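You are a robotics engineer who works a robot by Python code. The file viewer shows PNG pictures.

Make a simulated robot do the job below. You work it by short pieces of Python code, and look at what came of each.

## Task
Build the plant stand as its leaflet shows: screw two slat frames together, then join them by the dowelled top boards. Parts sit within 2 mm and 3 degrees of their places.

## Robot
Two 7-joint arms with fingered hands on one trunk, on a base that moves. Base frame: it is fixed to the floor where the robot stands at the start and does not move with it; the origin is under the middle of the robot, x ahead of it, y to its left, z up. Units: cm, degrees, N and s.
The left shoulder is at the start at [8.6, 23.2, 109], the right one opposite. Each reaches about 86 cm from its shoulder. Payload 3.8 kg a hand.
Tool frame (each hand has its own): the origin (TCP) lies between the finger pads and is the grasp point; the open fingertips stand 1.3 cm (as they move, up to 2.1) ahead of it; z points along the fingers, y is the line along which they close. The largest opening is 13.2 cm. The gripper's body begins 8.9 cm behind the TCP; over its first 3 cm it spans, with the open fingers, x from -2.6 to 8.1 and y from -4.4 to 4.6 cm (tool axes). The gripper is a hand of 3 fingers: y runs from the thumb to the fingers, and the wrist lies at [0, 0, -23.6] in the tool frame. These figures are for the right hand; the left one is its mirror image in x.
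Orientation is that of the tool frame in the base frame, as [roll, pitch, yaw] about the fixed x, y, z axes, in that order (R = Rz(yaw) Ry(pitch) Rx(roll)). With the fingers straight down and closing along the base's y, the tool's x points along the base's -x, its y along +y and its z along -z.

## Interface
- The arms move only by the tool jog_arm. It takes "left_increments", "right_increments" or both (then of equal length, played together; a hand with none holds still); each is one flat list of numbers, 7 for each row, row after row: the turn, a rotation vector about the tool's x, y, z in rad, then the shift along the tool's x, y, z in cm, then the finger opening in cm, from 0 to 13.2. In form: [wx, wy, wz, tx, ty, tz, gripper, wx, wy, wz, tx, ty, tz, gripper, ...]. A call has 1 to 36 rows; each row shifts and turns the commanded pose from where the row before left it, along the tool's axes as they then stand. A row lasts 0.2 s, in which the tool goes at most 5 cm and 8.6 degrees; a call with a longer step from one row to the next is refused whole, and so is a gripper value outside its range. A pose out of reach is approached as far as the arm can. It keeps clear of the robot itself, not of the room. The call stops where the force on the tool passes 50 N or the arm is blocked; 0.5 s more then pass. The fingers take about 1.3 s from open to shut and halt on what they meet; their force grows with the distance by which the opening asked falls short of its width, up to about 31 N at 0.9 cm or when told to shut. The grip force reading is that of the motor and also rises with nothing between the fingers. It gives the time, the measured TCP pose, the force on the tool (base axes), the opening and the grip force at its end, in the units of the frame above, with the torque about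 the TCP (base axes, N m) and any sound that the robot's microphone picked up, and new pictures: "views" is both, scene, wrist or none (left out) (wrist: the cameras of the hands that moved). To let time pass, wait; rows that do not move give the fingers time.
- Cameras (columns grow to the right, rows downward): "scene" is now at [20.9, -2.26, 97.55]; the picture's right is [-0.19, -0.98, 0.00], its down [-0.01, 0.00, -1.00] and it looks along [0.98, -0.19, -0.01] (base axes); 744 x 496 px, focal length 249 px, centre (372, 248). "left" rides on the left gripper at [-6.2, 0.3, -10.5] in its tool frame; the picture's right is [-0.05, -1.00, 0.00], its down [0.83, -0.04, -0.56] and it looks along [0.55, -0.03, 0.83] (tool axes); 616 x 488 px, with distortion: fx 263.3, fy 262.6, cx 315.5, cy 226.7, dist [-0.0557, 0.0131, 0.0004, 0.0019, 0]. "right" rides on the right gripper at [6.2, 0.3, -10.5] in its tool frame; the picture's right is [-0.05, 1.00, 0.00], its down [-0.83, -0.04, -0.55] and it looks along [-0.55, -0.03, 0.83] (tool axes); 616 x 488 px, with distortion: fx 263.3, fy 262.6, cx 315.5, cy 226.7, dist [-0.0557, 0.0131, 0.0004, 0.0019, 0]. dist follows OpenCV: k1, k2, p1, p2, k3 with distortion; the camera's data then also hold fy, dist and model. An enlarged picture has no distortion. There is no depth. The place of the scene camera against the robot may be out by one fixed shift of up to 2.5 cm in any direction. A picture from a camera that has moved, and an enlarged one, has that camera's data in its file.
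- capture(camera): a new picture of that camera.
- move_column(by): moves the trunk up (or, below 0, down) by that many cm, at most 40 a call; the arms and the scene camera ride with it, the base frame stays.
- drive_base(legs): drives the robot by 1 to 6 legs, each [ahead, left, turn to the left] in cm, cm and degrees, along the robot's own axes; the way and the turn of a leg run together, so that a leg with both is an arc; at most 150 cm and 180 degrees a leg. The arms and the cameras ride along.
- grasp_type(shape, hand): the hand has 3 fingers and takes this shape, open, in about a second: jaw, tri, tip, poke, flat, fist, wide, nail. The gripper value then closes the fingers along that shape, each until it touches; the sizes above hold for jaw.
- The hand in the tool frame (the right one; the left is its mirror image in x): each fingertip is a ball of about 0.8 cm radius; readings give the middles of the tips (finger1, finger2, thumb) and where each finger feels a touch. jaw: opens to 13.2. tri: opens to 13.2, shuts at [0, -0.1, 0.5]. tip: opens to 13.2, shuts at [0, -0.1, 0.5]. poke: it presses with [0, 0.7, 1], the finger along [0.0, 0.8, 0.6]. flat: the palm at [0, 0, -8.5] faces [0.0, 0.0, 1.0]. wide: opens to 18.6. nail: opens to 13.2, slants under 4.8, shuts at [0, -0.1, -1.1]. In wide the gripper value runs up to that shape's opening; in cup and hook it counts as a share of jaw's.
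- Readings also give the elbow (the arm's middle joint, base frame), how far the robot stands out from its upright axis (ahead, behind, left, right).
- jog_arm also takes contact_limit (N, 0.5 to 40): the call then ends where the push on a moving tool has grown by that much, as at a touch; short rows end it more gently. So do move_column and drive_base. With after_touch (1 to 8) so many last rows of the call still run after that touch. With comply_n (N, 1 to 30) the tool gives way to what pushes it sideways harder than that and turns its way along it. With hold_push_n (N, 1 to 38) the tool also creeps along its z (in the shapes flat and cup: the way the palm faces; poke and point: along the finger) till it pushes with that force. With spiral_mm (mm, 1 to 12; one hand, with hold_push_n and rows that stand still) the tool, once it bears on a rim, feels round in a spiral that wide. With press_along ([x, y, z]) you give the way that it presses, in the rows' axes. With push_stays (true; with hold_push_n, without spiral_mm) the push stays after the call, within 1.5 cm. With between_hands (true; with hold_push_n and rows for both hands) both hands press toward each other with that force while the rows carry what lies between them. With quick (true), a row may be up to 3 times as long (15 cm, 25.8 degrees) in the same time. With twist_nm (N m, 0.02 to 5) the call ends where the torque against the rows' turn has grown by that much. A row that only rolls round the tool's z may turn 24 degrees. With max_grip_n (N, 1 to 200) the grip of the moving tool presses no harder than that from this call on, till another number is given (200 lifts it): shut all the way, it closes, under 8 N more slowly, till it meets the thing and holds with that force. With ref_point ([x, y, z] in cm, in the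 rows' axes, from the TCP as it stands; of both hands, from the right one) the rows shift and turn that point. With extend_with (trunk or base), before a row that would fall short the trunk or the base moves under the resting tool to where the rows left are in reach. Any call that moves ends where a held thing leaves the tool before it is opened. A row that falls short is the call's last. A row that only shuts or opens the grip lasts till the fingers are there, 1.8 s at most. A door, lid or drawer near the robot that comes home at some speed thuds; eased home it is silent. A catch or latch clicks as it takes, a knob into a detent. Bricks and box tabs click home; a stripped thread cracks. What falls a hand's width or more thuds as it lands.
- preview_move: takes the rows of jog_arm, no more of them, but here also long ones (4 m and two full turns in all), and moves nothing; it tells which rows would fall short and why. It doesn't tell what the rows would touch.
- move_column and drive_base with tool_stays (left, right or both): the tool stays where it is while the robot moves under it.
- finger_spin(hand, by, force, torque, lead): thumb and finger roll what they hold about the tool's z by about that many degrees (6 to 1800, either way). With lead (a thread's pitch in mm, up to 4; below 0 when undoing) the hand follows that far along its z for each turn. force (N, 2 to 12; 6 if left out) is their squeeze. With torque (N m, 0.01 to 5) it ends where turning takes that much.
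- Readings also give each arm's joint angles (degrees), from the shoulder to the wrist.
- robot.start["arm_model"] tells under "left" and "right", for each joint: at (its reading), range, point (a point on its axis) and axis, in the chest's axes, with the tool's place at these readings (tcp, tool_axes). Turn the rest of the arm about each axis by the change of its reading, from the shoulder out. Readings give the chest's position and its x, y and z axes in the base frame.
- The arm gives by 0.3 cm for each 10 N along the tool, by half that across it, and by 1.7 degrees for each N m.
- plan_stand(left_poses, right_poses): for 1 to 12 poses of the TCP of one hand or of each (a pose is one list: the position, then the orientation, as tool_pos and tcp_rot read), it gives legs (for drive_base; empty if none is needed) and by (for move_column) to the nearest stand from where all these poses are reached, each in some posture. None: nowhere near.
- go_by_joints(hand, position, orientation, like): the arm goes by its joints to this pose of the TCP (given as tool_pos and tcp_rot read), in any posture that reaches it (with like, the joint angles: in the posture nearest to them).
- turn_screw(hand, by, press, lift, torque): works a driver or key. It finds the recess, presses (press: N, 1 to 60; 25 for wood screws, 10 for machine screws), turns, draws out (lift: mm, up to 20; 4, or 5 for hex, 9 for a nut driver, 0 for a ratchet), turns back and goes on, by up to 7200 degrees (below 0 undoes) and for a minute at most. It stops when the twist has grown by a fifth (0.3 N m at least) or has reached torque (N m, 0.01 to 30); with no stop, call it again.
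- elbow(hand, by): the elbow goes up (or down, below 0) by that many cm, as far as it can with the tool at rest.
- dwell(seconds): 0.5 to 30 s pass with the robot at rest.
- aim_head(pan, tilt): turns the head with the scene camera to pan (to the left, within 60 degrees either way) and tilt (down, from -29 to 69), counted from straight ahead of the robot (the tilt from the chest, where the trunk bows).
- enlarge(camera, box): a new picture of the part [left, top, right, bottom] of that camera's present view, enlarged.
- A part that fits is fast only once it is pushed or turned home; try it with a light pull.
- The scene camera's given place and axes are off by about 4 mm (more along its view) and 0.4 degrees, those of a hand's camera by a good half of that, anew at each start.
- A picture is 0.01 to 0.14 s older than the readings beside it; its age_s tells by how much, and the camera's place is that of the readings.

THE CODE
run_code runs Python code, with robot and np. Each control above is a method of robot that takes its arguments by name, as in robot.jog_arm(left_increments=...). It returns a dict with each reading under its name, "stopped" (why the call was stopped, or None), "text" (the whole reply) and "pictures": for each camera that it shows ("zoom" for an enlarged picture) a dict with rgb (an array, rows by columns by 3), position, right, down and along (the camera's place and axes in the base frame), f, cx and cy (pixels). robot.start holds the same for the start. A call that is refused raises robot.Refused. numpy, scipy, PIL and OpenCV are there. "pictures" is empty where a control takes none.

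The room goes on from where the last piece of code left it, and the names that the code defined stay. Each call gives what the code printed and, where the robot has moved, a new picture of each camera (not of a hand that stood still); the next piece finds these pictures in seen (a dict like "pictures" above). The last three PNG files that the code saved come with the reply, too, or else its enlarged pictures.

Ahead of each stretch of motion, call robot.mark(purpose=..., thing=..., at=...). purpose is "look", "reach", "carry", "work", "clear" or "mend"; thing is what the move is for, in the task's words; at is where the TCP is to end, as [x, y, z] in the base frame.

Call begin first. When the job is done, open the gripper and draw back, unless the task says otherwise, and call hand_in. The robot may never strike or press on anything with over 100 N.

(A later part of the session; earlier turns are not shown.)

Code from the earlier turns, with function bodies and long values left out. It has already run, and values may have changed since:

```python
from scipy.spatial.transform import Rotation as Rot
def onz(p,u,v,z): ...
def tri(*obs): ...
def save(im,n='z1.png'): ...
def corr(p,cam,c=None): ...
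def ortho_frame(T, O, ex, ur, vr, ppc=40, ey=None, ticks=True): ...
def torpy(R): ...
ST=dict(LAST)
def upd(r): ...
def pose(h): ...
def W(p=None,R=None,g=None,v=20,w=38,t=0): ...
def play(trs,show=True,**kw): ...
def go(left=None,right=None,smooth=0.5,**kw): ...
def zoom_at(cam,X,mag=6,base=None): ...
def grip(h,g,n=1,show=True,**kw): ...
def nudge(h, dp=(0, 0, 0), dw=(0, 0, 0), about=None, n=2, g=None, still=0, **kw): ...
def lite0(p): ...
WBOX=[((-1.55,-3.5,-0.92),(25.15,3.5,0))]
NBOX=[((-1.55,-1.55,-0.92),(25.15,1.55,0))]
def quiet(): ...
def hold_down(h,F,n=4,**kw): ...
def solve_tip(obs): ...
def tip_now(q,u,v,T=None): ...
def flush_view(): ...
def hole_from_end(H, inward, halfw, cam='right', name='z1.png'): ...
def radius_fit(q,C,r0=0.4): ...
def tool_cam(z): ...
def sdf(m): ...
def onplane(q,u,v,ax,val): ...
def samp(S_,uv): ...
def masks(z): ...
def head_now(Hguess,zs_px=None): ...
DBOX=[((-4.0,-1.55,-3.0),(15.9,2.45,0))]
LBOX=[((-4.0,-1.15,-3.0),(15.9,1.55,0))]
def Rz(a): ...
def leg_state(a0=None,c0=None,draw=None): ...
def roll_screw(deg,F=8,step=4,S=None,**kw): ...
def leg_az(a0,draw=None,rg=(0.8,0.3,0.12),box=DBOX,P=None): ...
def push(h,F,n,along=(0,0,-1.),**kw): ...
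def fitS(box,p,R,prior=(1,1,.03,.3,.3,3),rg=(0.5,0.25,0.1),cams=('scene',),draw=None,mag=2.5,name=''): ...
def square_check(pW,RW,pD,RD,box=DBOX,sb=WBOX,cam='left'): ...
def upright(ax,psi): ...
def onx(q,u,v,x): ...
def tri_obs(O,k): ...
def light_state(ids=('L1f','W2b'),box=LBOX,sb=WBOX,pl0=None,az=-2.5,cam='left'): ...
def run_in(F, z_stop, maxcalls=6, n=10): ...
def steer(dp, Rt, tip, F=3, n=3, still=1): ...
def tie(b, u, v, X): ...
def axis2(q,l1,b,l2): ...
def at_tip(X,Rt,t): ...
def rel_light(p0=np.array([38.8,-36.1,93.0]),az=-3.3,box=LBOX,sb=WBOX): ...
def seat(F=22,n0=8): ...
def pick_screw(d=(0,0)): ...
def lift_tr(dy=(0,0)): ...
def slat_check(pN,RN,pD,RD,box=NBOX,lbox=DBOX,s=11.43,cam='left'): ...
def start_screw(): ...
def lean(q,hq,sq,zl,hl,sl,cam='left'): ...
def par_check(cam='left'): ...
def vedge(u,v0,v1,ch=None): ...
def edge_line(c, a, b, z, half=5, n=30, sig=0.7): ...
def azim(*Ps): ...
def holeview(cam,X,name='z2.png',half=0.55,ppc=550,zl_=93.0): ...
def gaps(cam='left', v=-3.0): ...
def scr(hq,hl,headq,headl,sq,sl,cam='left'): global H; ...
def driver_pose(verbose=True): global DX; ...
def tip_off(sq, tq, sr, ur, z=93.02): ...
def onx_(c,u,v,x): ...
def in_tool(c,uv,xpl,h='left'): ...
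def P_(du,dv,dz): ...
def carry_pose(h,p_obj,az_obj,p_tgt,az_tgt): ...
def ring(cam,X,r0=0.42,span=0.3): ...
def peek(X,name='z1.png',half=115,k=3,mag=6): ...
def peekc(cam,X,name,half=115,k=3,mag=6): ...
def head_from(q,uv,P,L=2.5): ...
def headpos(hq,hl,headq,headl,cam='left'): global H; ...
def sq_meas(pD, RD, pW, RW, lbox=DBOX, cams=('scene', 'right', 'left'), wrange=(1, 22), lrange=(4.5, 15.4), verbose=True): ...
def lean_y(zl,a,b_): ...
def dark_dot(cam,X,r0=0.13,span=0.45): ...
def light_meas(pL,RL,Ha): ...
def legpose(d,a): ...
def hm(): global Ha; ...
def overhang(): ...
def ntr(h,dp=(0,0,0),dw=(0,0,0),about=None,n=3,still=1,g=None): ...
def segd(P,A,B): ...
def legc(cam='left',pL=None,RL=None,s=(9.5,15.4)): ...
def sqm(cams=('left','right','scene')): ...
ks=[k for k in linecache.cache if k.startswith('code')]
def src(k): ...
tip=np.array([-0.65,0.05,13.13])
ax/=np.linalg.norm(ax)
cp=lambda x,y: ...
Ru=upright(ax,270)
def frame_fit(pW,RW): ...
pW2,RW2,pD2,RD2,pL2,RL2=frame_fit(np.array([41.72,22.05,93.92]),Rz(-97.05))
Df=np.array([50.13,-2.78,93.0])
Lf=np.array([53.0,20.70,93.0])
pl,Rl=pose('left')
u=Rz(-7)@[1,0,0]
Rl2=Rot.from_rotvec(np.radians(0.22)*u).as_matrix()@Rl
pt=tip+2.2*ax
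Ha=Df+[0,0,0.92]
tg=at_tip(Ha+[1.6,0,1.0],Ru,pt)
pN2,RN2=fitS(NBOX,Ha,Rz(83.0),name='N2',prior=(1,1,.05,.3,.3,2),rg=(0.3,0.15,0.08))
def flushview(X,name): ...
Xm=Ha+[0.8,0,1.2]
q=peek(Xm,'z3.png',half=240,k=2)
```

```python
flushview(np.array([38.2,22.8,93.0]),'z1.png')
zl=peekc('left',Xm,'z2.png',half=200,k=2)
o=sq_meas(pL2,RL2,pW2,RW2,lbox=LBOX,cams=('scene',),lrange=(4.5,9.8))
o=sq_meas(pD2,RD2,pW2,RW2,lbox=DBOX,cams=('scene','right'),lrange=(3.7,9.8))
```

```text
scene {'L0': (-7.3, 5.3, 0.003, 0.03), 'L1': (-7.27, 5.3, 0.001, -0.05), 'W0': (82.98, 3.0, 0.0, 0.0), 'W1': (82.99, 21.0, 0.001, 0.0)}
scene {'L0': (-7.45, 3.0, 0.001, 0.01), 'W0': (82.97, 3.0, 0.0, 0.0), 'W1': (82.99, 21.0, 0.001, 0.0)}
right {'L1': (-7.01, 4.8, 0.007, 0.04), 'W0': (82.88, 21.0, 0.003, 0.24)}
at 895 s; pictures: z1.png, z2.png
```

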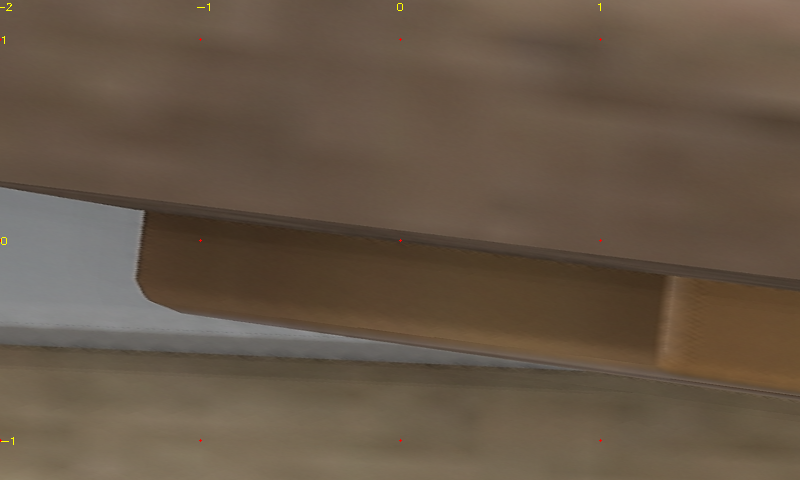

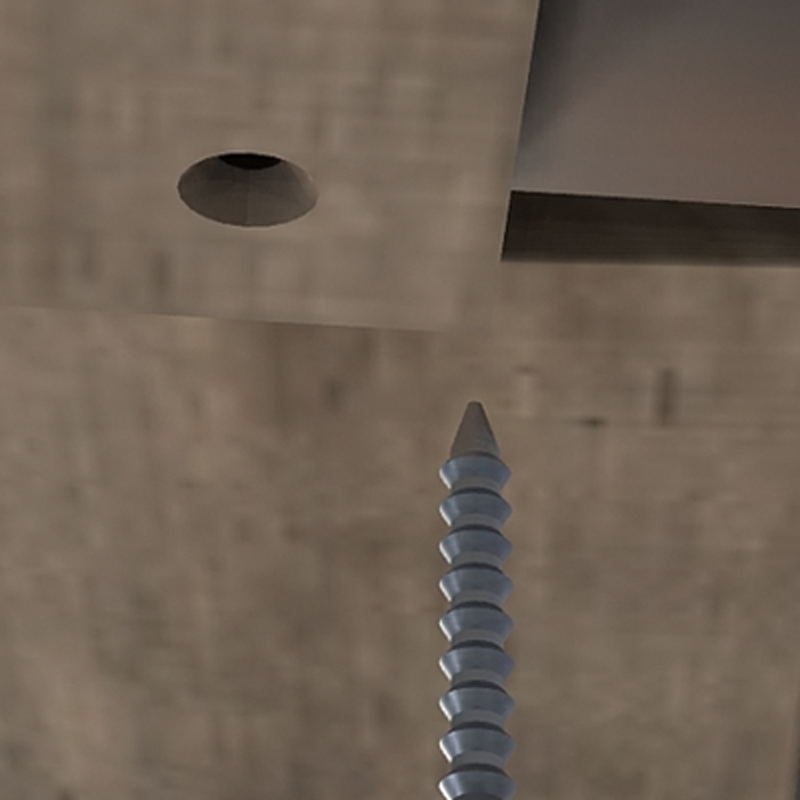

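```python
H=onz(q,465,759,93.92); b=tie(corr(zl,'left'),248,189,H)
Pt,e=tri((q,473,446),(b,474,401)); print(H,'point-H',Pt-H,e)
a=axis2(q,((633,68),(473,446)),b,((478,783),(474,401))); print('axis',a)
p,R=pose('right'); pt=R.T@(Pt-p); ax=R.T@(-a/np.linalg.norm(a)); print(pt,np.degrees(ax[:2]))
Ru=upright(ax,270); Pil=H+[0.01,-0.03,0]
tg=at_tip(Pil+[0,0,0.1],Ru,pt)
r=go(right=[W(at_tip(Pil+[0.2,0,0.8],Ru,pt),Ru,v=5),W(tg,Ru,v=3),W(tg,Ru,t=0.1)])
Xm=H+[0,0,1.1]
q=peek(Xm,'z1.png',half=200,k=2)
zl=peekc('left',Xm,'z2.png',half=200,k=2)
```

```text
[50.079 -2.776 93.92 ] point-H [ 1.323 -0.146  1.1  ] [0.002, 0.002]
axis [ 0.004 -0.001  1.   ]
[-0.672  0.246 15.326] [-3.336  0.333]
t=896.8 stopped=None
 right pos [50.14, -2.8, 109.45] rot [-179.4, -3.2, -89.8] F [0.2, -0.2, -3.7] T [0.0, 0.01, -0.02] w 3.71 gf 30.8 q [107.4, 45.1, -71.8, 102.8, -72.6, 96.4, 81.8] elb [43.43, -30.22, 130.31]
  right joints allow a turn about the tool's z of: [130.0, -250.0]
  left_touch: [[-1.23, 1.37, -0.96], [1.13, 1.44, -0.99], [0.02, -1.73, -1.13]]
  right_touch: [[1.11, 1.96, 0.49], [-1.18, 2.19, 0.6], [0.03, -2.05, 0.23]]
  right err [-0.106 -0.215  0.089] 0.37 deg
at 897 s; pictures: scene, right, z1.png, z2.png
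```

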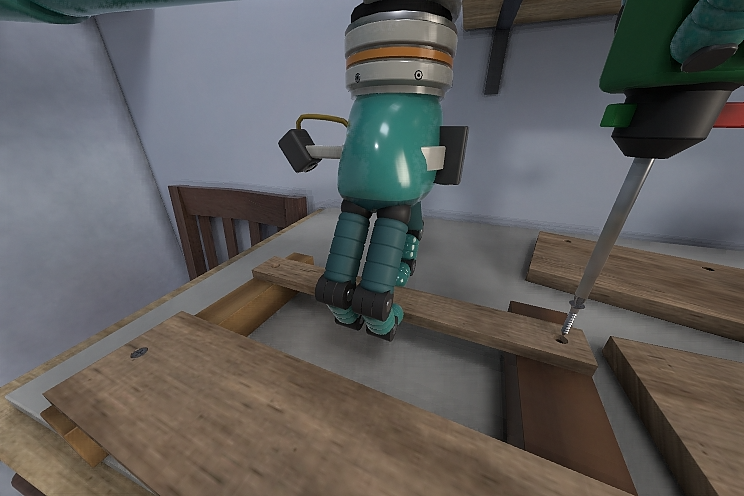

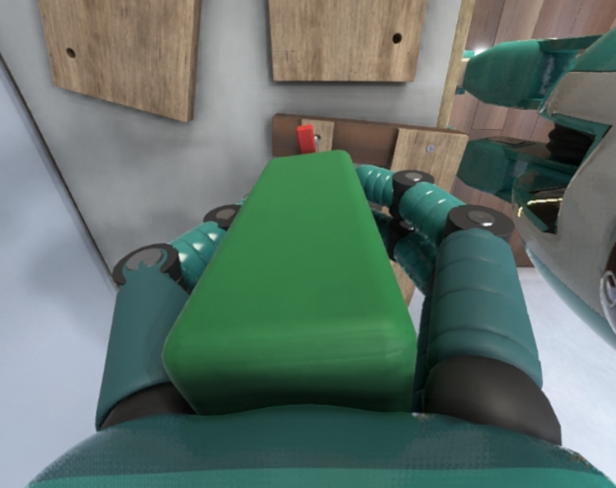

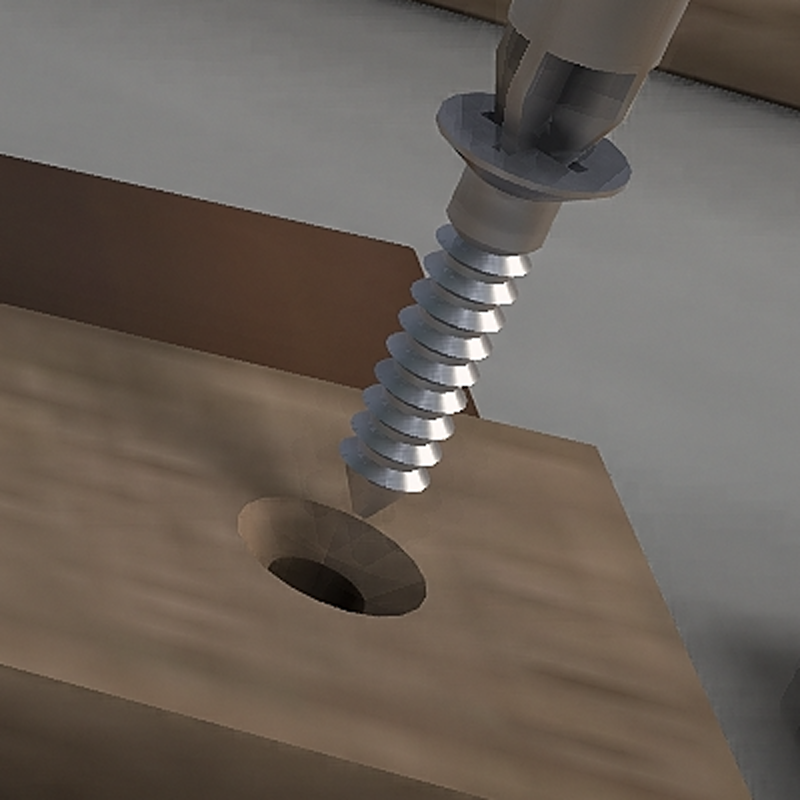

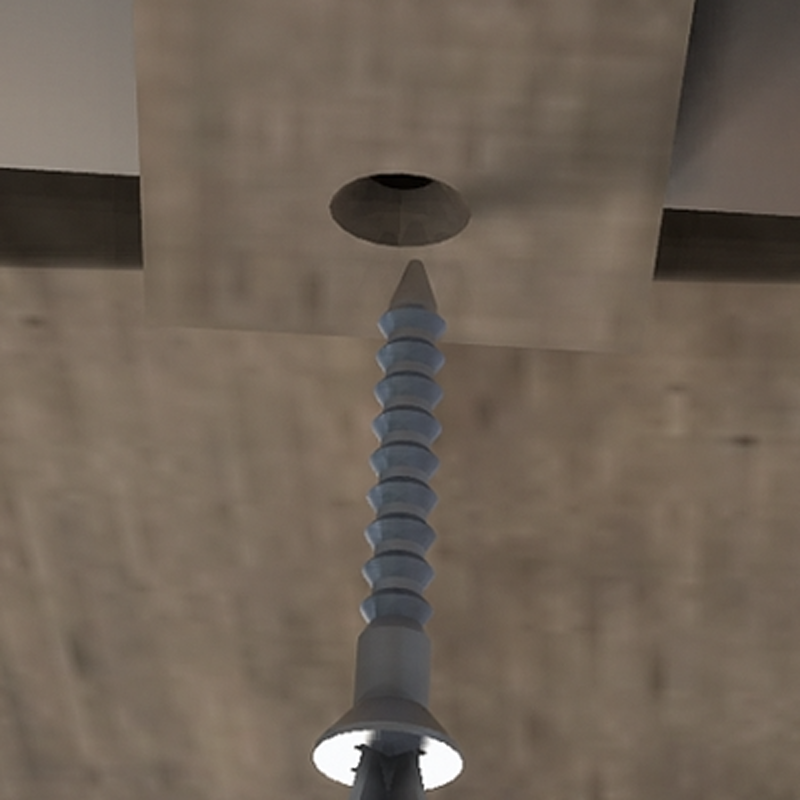

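```python
hd,a=scr((332,556),(400,209),(535,144),(388,760),(361,515),(416,261))
d=np.array([-0.02,0.01])-hd[:2]; print(d)
p,R=pose('right'); dz=1.38-hd[2]
r=play({'right':[(p,R,0),(p+[d[0],d[1],-0.2],R,0),(p+[d[0],d[1],-0.45],R,0)]},show=False)
r=nudge('right',(0,0,dz+0.45),n=4,contact_limit=2.5)
q=peek(Xm-[0,0,.5],'z1.png',half=150,k=3)
zl=peekc('left',Xm-[0,0,.5],'z2.png',half=150,k=3)
```

```text
H [50.082 -2.785 93.92 ] head [ 0.081 -0.115  2.743] [0.001, 0.001] axis [-0.007 -0.005  1.   ] point [ 0.099 -0.101  0.243]
[-0.101  0.125]
t=898.7 stopped=None
 right pos [50.05, -2.65, 108.12] rot [-179.4, -3.2, -89.8] F [-0.8, -0.6, -4.0] T [-0.01, -0.01, 0.0] w 3.71 gf 31.5 q [106.3, 44.8, -72.5, 103.8, -73.9, 95.2, 82.4] elb [43.46, -30.49, 129.57]
  right joints allow a turn about the tool's z of: [90.0, -160.0]
  left_touch: [[-1.23, 1.44, -0.98], [1.02, 1.43, -1.02], [0.02, -1.71, -1.15]]
  right_touch: [[1.15, 2.07, 0.53], [-1.2, 2.16, 0.61], [0.04, -2.16, 0.26]]
  right err [-0.1   -0.08   0.003] 0.00 deg
at 899 s; pictures: scene, right, z1.png, z2.png
```

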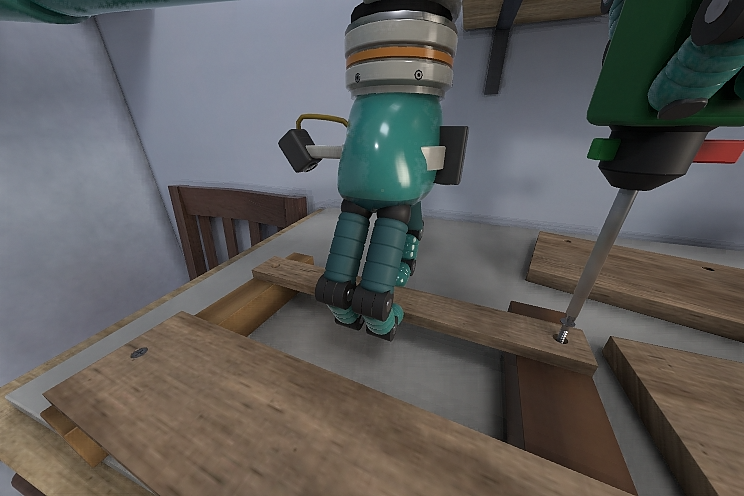

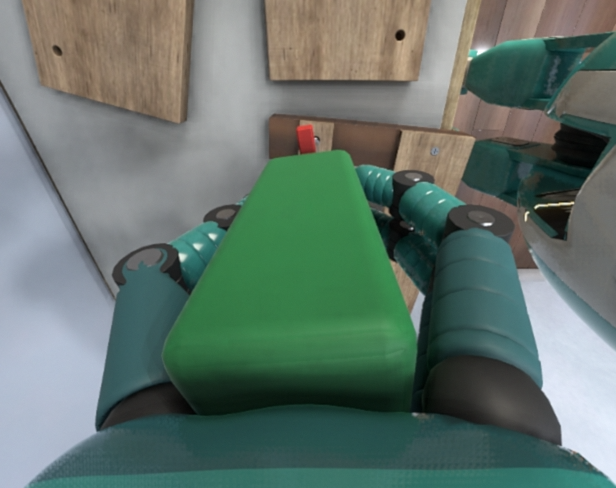

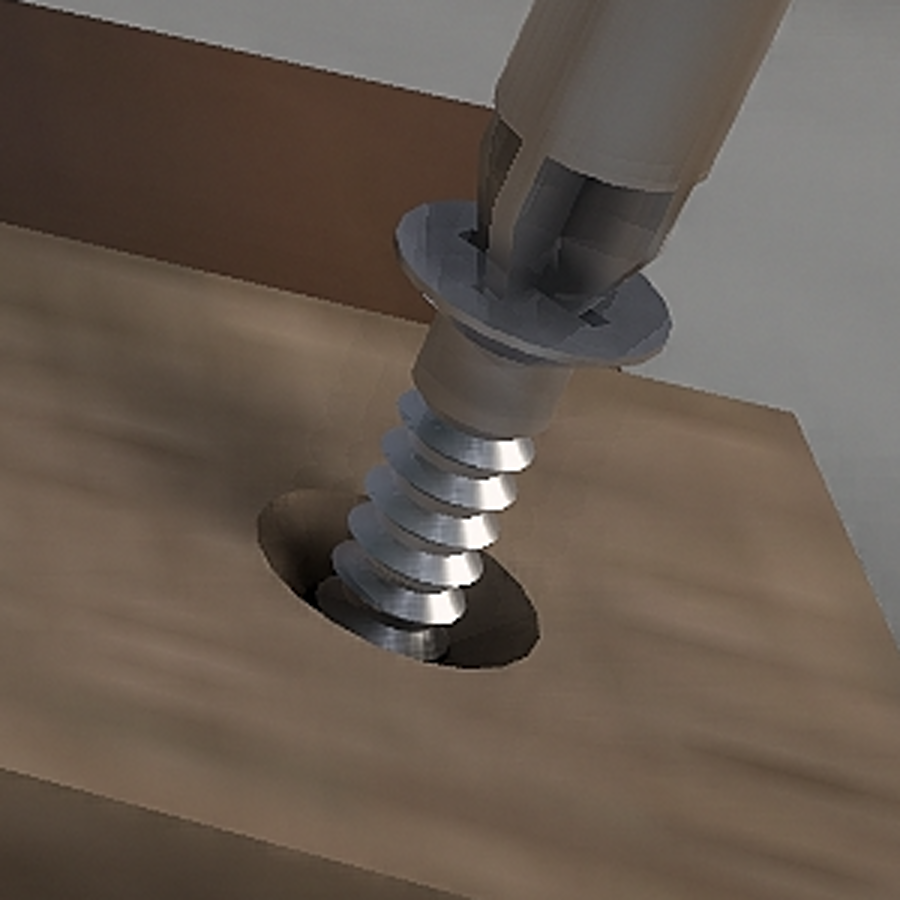

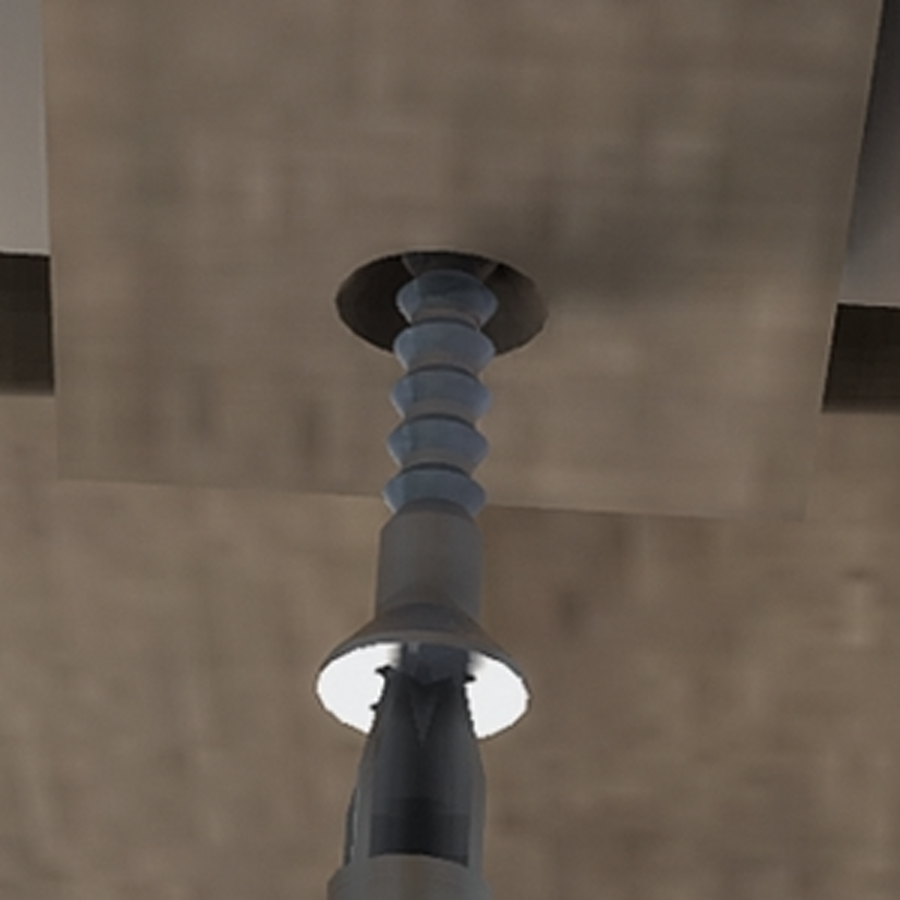

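```python
hd,a=scr((399,578),(442,306),(534,280),(424,693),(399,580),(447,302))
```

```text
H [50.079 -2.79  93.92 ] head [ 0.01  -0.008  1.391] [0.003, 0.003] axis [-0.004  0.003  1.   ] point [ 0.021 -0.016 -1.109]
at 899 s; pictures: none, as the robot has not moved
```

```python
z0=pose('right')[0][2]
robot.mark(purpose='work',thing='screw 3 of frame 2',at=[50.05,-2.65,float(z0-1.4)])
r=push('right',9,4); print(r['right_tool_pos'],r['right_force'],r['right_wrist_torque'],r['left_force'],r.get('heard'))
q=peek(Xm-[0,0,.5],'z1.png',half=150,k=3)
zl=peekc('left',Xm-[0,0,.5],'z2.png',half=150,k=3)
```

```text
[50.17, -2.56, 107.98] [0.0, 0.0, 6.1] [-0.04, -0.04, 0.11] [0.0, 0.6, 2.5] None
at 901 s; pictures: scene, z1.png, z2.png
```

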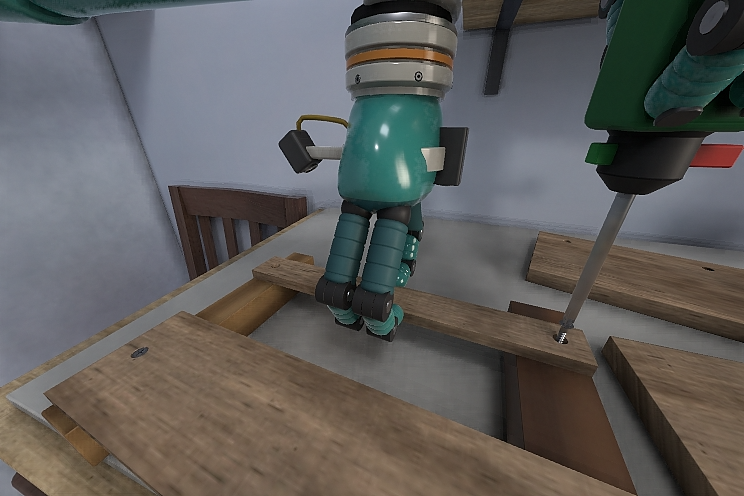

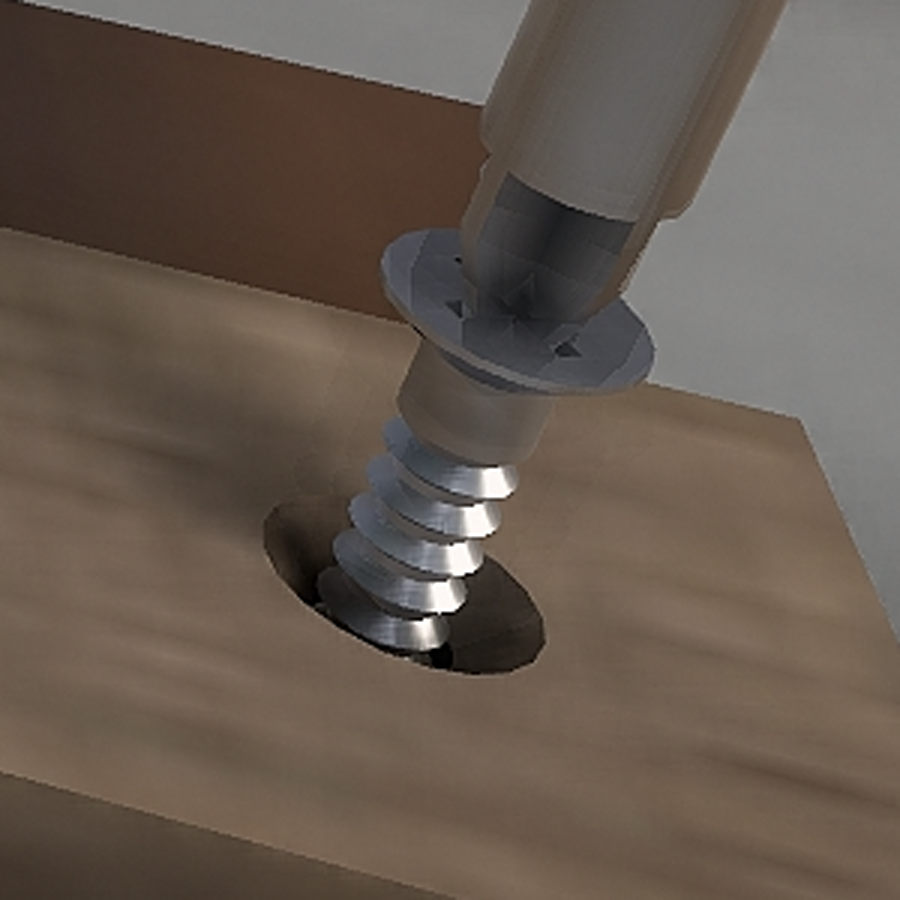

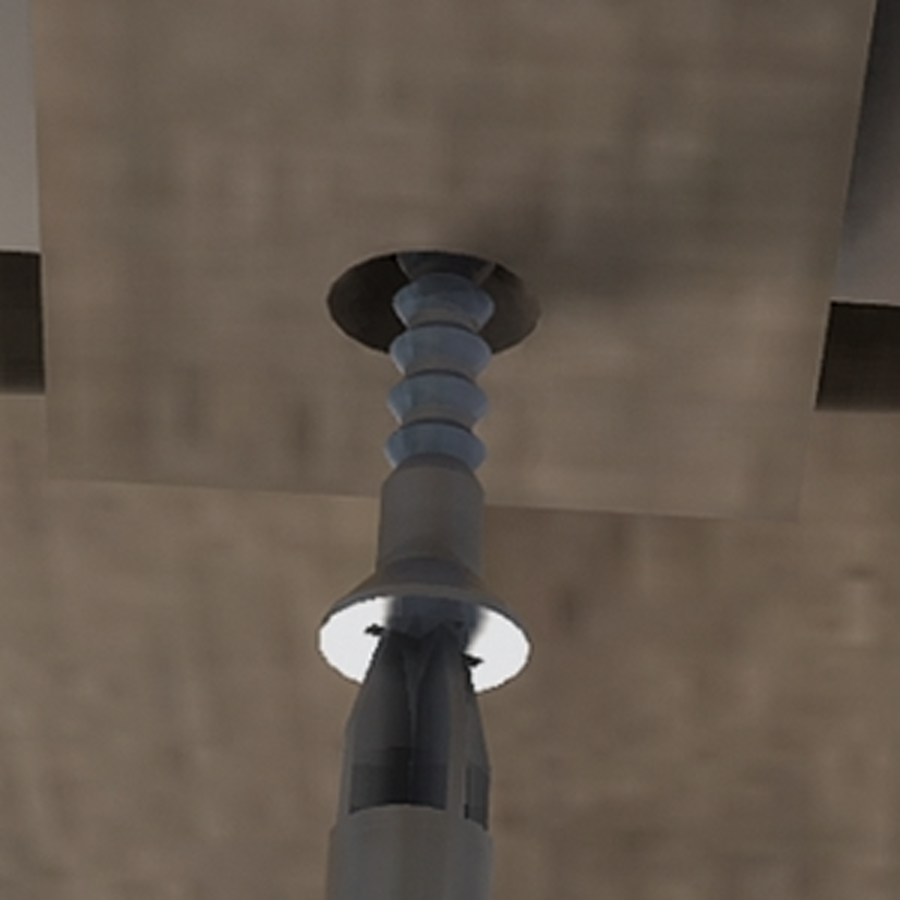

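```python
r=push('right',12,4); print(r['right_tool_pos'],r['right_force'],r['right_wrist_torque'],r['left_force'])
r=run_in(17,107.0,n=10)
def par():
    global pW2,RW2,pN2,RN2
    pW2,RW2=fitS(WBOX,pW2,RW2,name='wide',prior=(1,1,.01,.05,.05,2),rg=(0.3,0.15,0.08))
    pN2,RN2=fitS(NBOX,pN2,RN2,name='narrow',prior=(1,1,.02,.1,.1,2),rg=(0.3,0.15,0.08))
    u=Rz(torpy(RW2)[2]+90)@[1,0,0]; v=Rz(90)@u
    da=pN2-(pW2+RW2@[23.58,0,0]); db=pN2+RN2@[23.58,0,0]-pW2
    print('dark side: along %.3f across %.3f; light side: along %.3f across %.3f'%(da@u,da@v,db@u,db@v))
par()
q=peek(Xm-[0,0,.8],'z1.png',half=150,k=3); flushview(np.array([51.4,21.4,93.0]),'z2.png')
```

```text
[50.08, -2.61, 107.91] [-0.6, -0.4, 8.2] [-0.08, -0.05, 0.1] [0.5, -0.2, 2.7]
906.3 [50.0, -2.55, 107.41] [0.2, -0.6, 14.0] [-0.05, 0.0, 0.22] L [-0.1, 0.2, 1.0] [0.04, 0.0, 0.0] None []
908.2 [50.05, -2.55, 107.25] [-0.2, 0.7, 12.7] [-0.01, -0.02, 0.27] L [0.0, -0.1, 1.7] [-0.01, 0.01, 0.02] None []
911.0 [50.08, -2.53, 107.0] [0.4, -0.4, 14.0] [-0.07, -0.03, 0.34] L [0.8, 0.2, 0.9] [0.01, 0.01, 0.03] None []
fit n [101] mad [0.005] sd [0.02  0.033 0.009 0.049 0.049 0.055] view corr [[0.0, 0.0, 0.0, -0.0, 0.0, -0.0]]
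wide [41.661 22.168 93.925] [  0.019  -0.015 -97.138]
fit n [127] mad [0.006] sd [0.029 0.028 0.017 0.069 0.092 0.094] view corr [[0.0, -0.0, -0.0, 0.0, 0.0, -0.0]]
narrow [50.043 -2.785 93.908] [ 0.061 -0.042 82.861]
dark side: along 11.418 across -0.137; light side: along 11.419 across -0.137
at 913 s; pictures: scene, right, z1.png, z2.png
```

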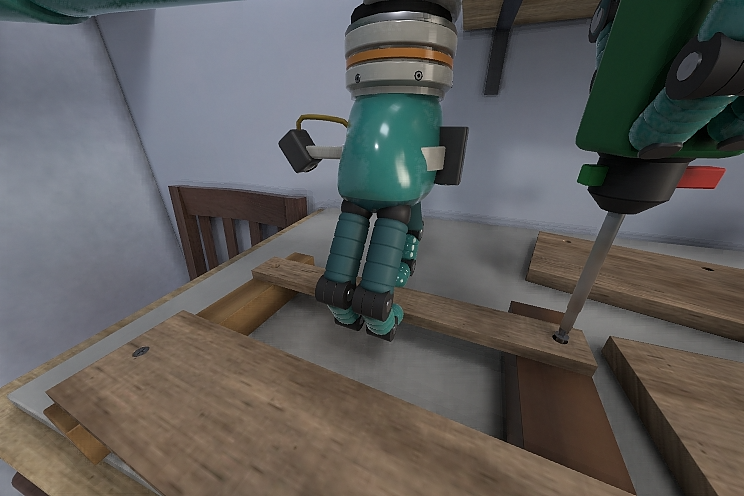

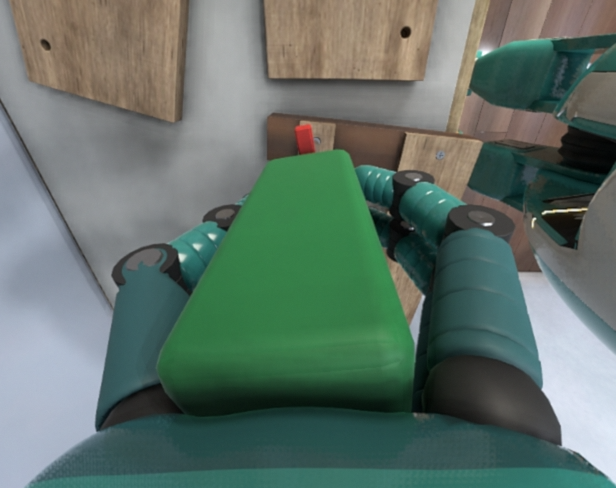

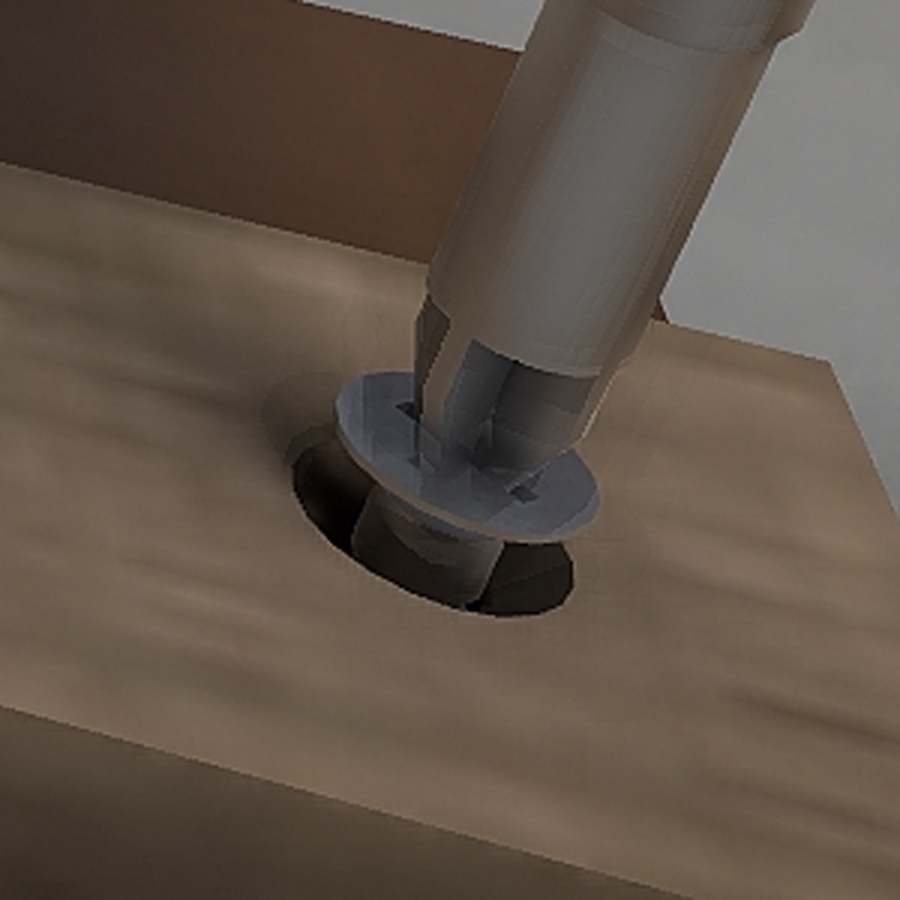

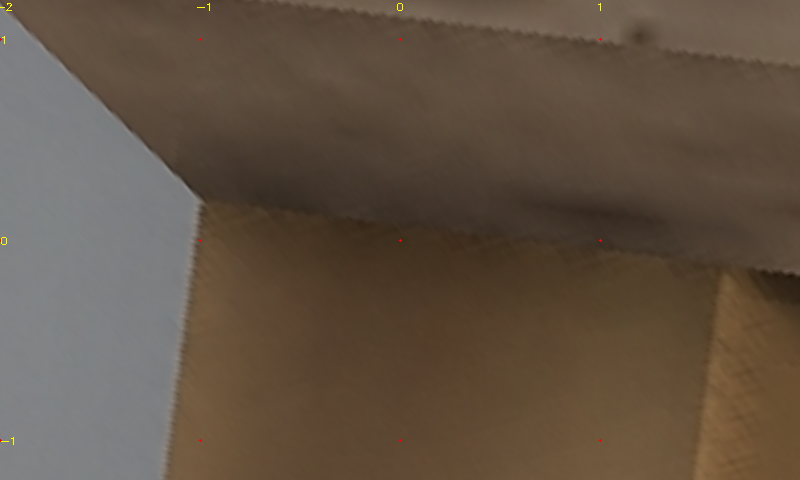

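```python
r=seat(25,n0=10)
par()
q=peek(Xm-[0,0,.8],'z1.png',half=150,k=3); flushview(np.array([51.4,21.4,93.0]),'z2.png')
import time as _t
_t.sleep(0.6); q=peek(Xm-[0,0,.8],'z3.png',half=150,k=3)
```

```text
915.3 [49.97, -2.49, 106.46] [-0.2, -0.9, 20.5] [-0.09, -0.02, 0.57] L [0.0, -0.2, 1.4] [-0.01, 0.0, -0.01] None []
fit n [101] mad [0.005] sd [0.02  0.034 0.009 0.049 0.049 0.055] view corr [[0.0, 0.0, 0.0, -0.0, -0.0, 0.0]]
wide [41.685 22.185 93.926] [  0.029  -0.022 -97.215]
fit n [128] mad [0.006] sd [0.029 0.028 0.017 0.069 0.092 0.095] view corr [[-0.0, -0.0, -0.0, 0.0, 0.0, -0.0]]
narrow [50.054 -2.785 93.904] [ 0.074 -0.043 83.172]
dark side: along 11.439 across -0.141; light side: along 11.280 across -0.142
at 915 s; pictures: scene, right, z1.png, z2.png, z3.png
```

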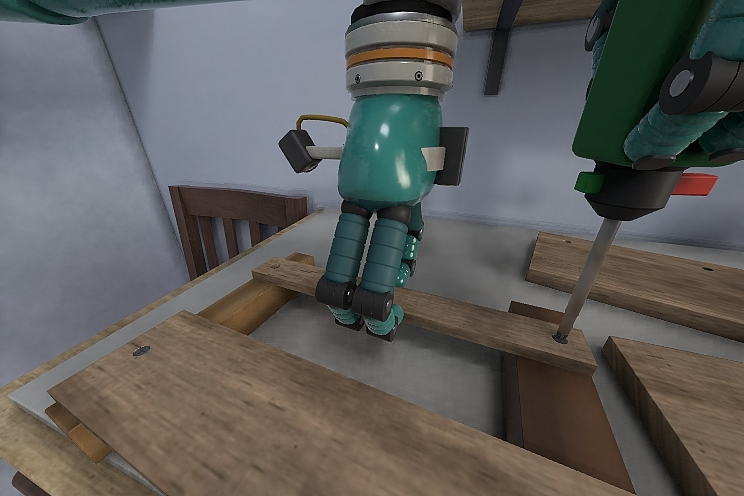

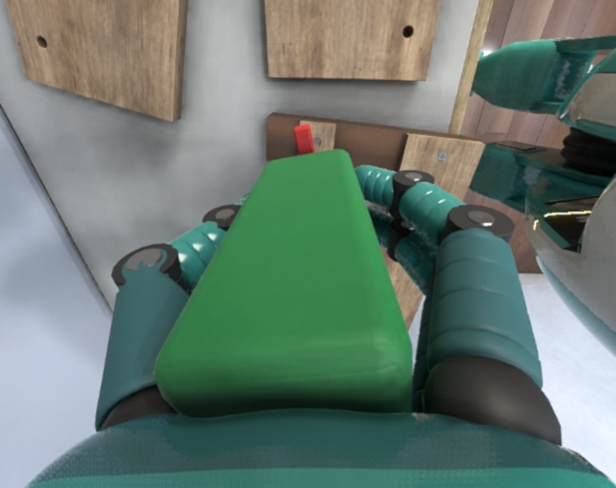

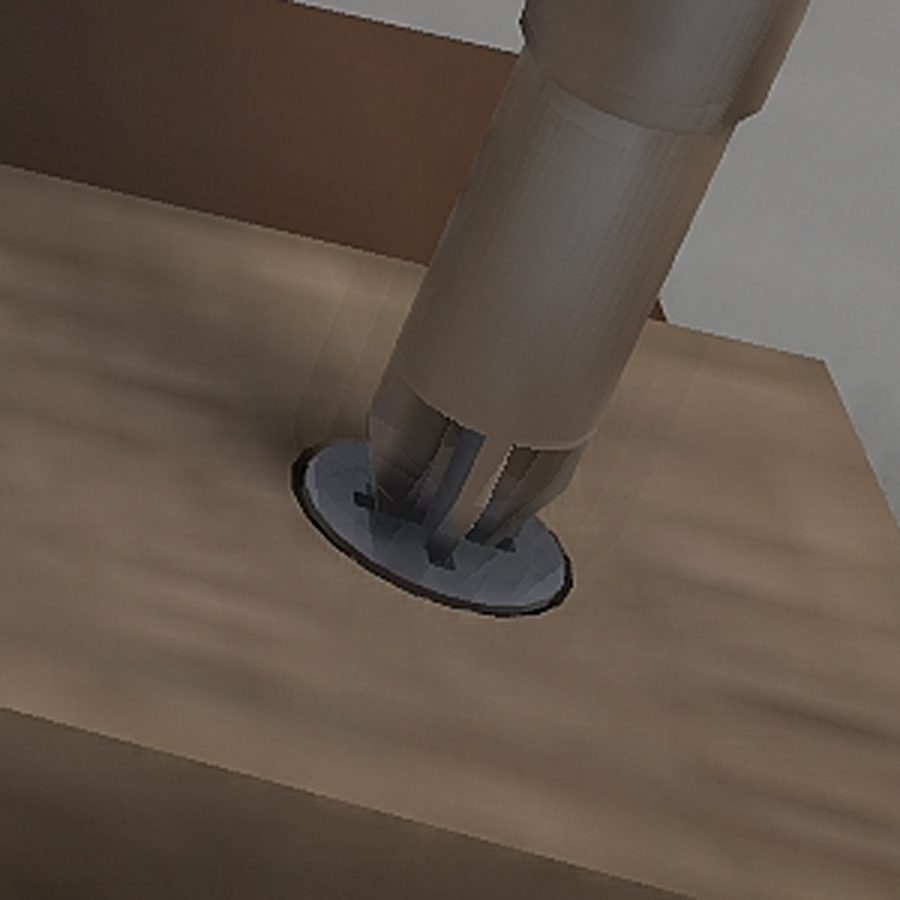

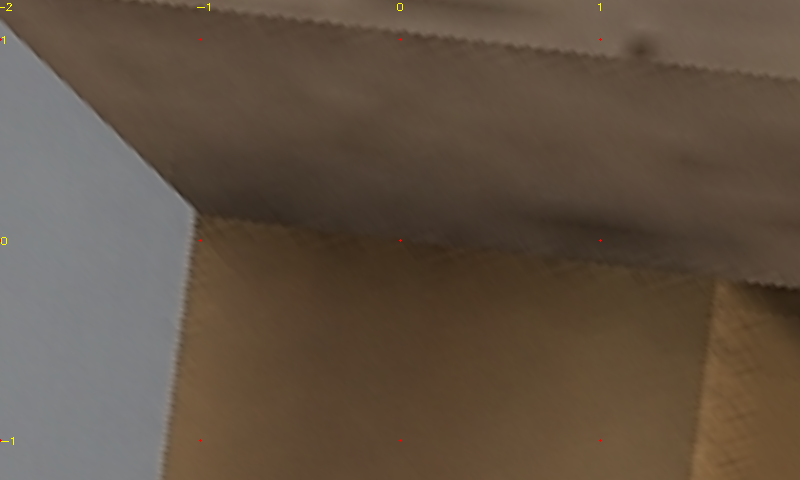

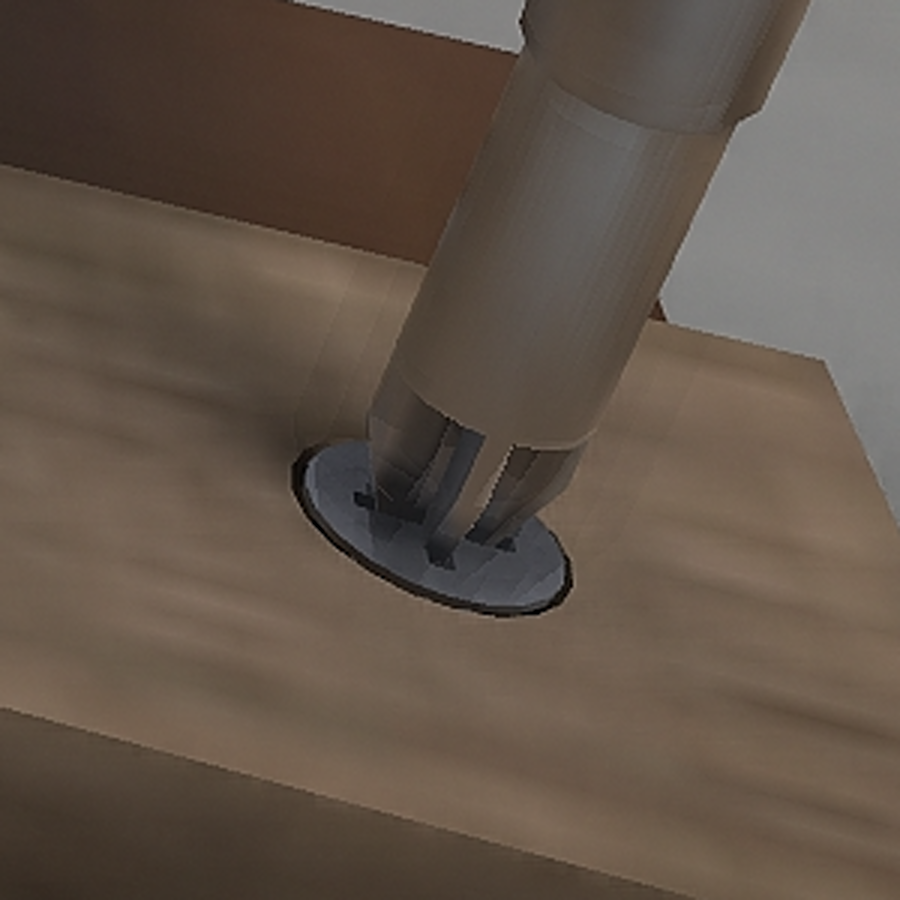

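```python
robot.mark(purpose='mend',thing='narrow slat of frame 2',at=[51.65,8.9,92.8])
p,R=pose('right'); T=np.array([50.08,-2.8,93.6])
tr=ntr('right',dw=(0,0,2.2),about=T,n=2,still=0)
r=play({'right':tr},hold_push_n=25,press_along=list(map(float,R.T@[0,0,-1.])),push_stays=True)
r=grip('left',0,max_grip_n=12); par()
```

```text
t=916.2 stopped=None
 right pos [49.99, -2.44, 106.46] rot [-178.6, -3.2, -86.7] F [0.9, -0.9, 21.8] T [-0.1, -0.19, 0.6] w 3.76 gf 31.2 q [104.7, 44.4, -73.1, 105.6, -76.4, 93.7, 80.7] elb [43.43, -30.5, 128.99]
  right joints allow a turn about the tool's z of: [90.0, -140.0]
  left_touch: [[-1.22, 1.42, -0.92], [1.05, 1.4, -0.93], [-0.05, -1.75, -1.01]]
  right_still pressing with: 25
  right_touch: [[1.09, 2.05, 0.39], [-1.22, 2.32, 0.58], [0.11, -2.09, 0.32]]
  right err [0.032 0.054 0.   ] 0.47 deg
t=916.9 stopped=None
 left pos [51.42, 8.82, 92.73] rot [178.2, 0.1, -97.2] F [-0.2, 0.5, 2.8] T [-0.02, -0.02, 0.04] w 2.54 gf 12.2 q [80.4, 41.2, -67.2, 104.6, -95.2, 92.9, 71.1] elb [43.77, 37.38, 115.64]
  left joints allow a turn about the tool's z of: [240.0, -100.0]
  left_touch: [[-1.28, 1.38, -0.92], [1.12, 1.37, -0.99], [0.1, -1.7, -0.87]]
  right_still pressing with: 25
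  right_touch: [[1.06, 1.85, 0.41], [-1.14, 2.4, 0.59], [0.14, -2.06, 0.28]]
  tips [[-1.1, 1.97, -1.08], [1.22, 2.04, -1.12], [0.08, -2.27, -1.14]]
fit n [102] mad [0.005] sd [0.02  0.034 0.009 0.049 0.049 0.055] view corr [[-0.0, 0.0, 0.0, -0.0, -0.0, 0.0]]
wide [41.696 22.187 93.927] [  0.037  -0.028 -97.236]
fit n [127] mad [0.006] sd [0.029 0.028 0.017 0.069 0.092 0.095] view corr [[-0.0, -0.0, -0.0, -0.0, 0.0, -0.0]]
narrow [50.06  -2.795 93.904] [ 0.081 -0.064 83.161]
dark side: along 11.444 across -0.149; light side: along 11.281 across -0.150
at 917 s; pictures: scene, 4123_zoom.png, 4125_zoom.png, 4126_zoom.png
```

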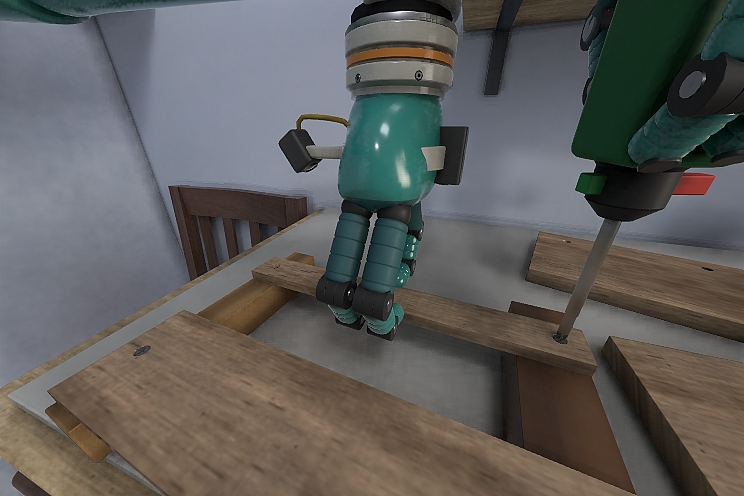

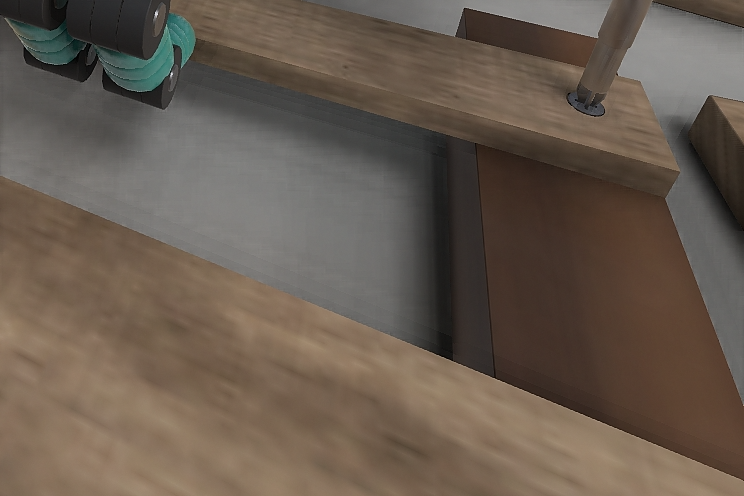

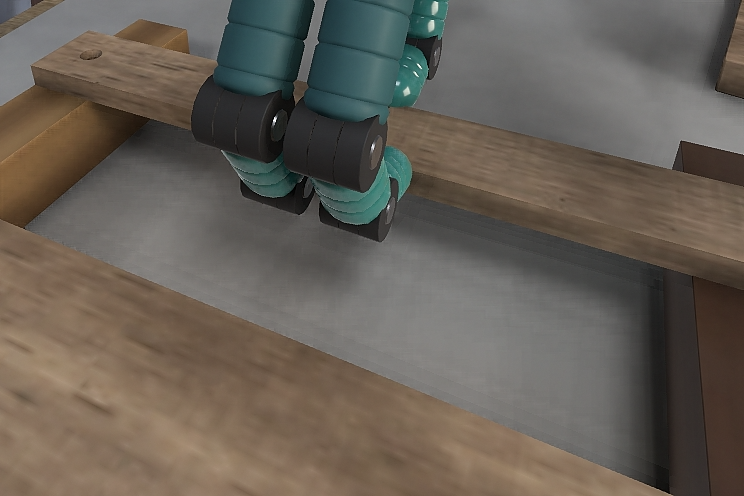

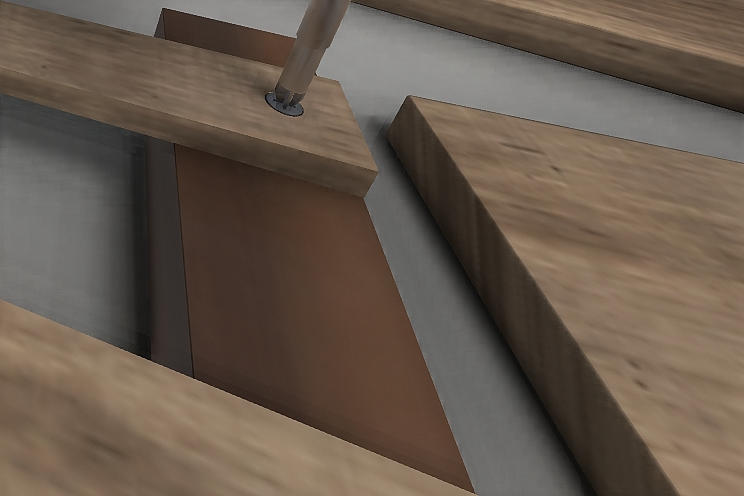

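```python
print(ST['right_wrist_torque'],ST['right_force'])
q=peek(Xm-[0,0,.8],'z1.png',half=150,k=3)
hits=[k for k in ks if 'seat(' in src(k)]
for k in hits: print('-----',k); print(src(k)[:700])
```

```text
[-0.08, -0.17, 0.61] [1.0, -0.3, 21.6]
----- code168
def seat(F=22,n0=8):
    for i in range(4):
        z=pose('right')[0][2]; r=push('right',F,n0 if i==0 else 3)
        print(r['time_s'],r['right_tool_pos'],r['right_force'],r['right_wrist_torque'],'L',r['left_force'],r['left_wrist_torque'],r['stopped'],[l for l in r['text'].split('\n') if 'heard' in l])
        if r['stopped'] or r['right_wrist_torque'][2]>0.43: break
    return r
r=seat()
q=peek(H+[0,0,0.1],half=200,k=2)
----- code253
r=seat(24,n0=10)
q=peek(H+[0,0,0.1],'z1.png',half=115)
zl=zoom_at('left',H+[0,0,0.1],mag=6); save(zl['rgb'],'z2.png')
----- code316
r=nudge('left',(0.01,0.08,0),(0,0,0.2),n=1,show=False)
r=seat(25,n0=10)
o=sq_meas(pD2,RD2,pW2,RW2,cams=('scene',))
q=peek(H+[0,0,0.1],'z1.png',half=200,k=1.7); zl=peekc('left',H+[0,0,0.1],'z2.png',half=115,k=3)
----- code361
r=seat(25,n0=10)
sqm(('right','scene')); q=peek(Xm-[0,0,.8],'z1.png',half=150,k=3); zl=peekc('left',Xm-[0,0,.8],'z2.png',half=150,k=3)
at 917 s; pictures: z1.png
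```

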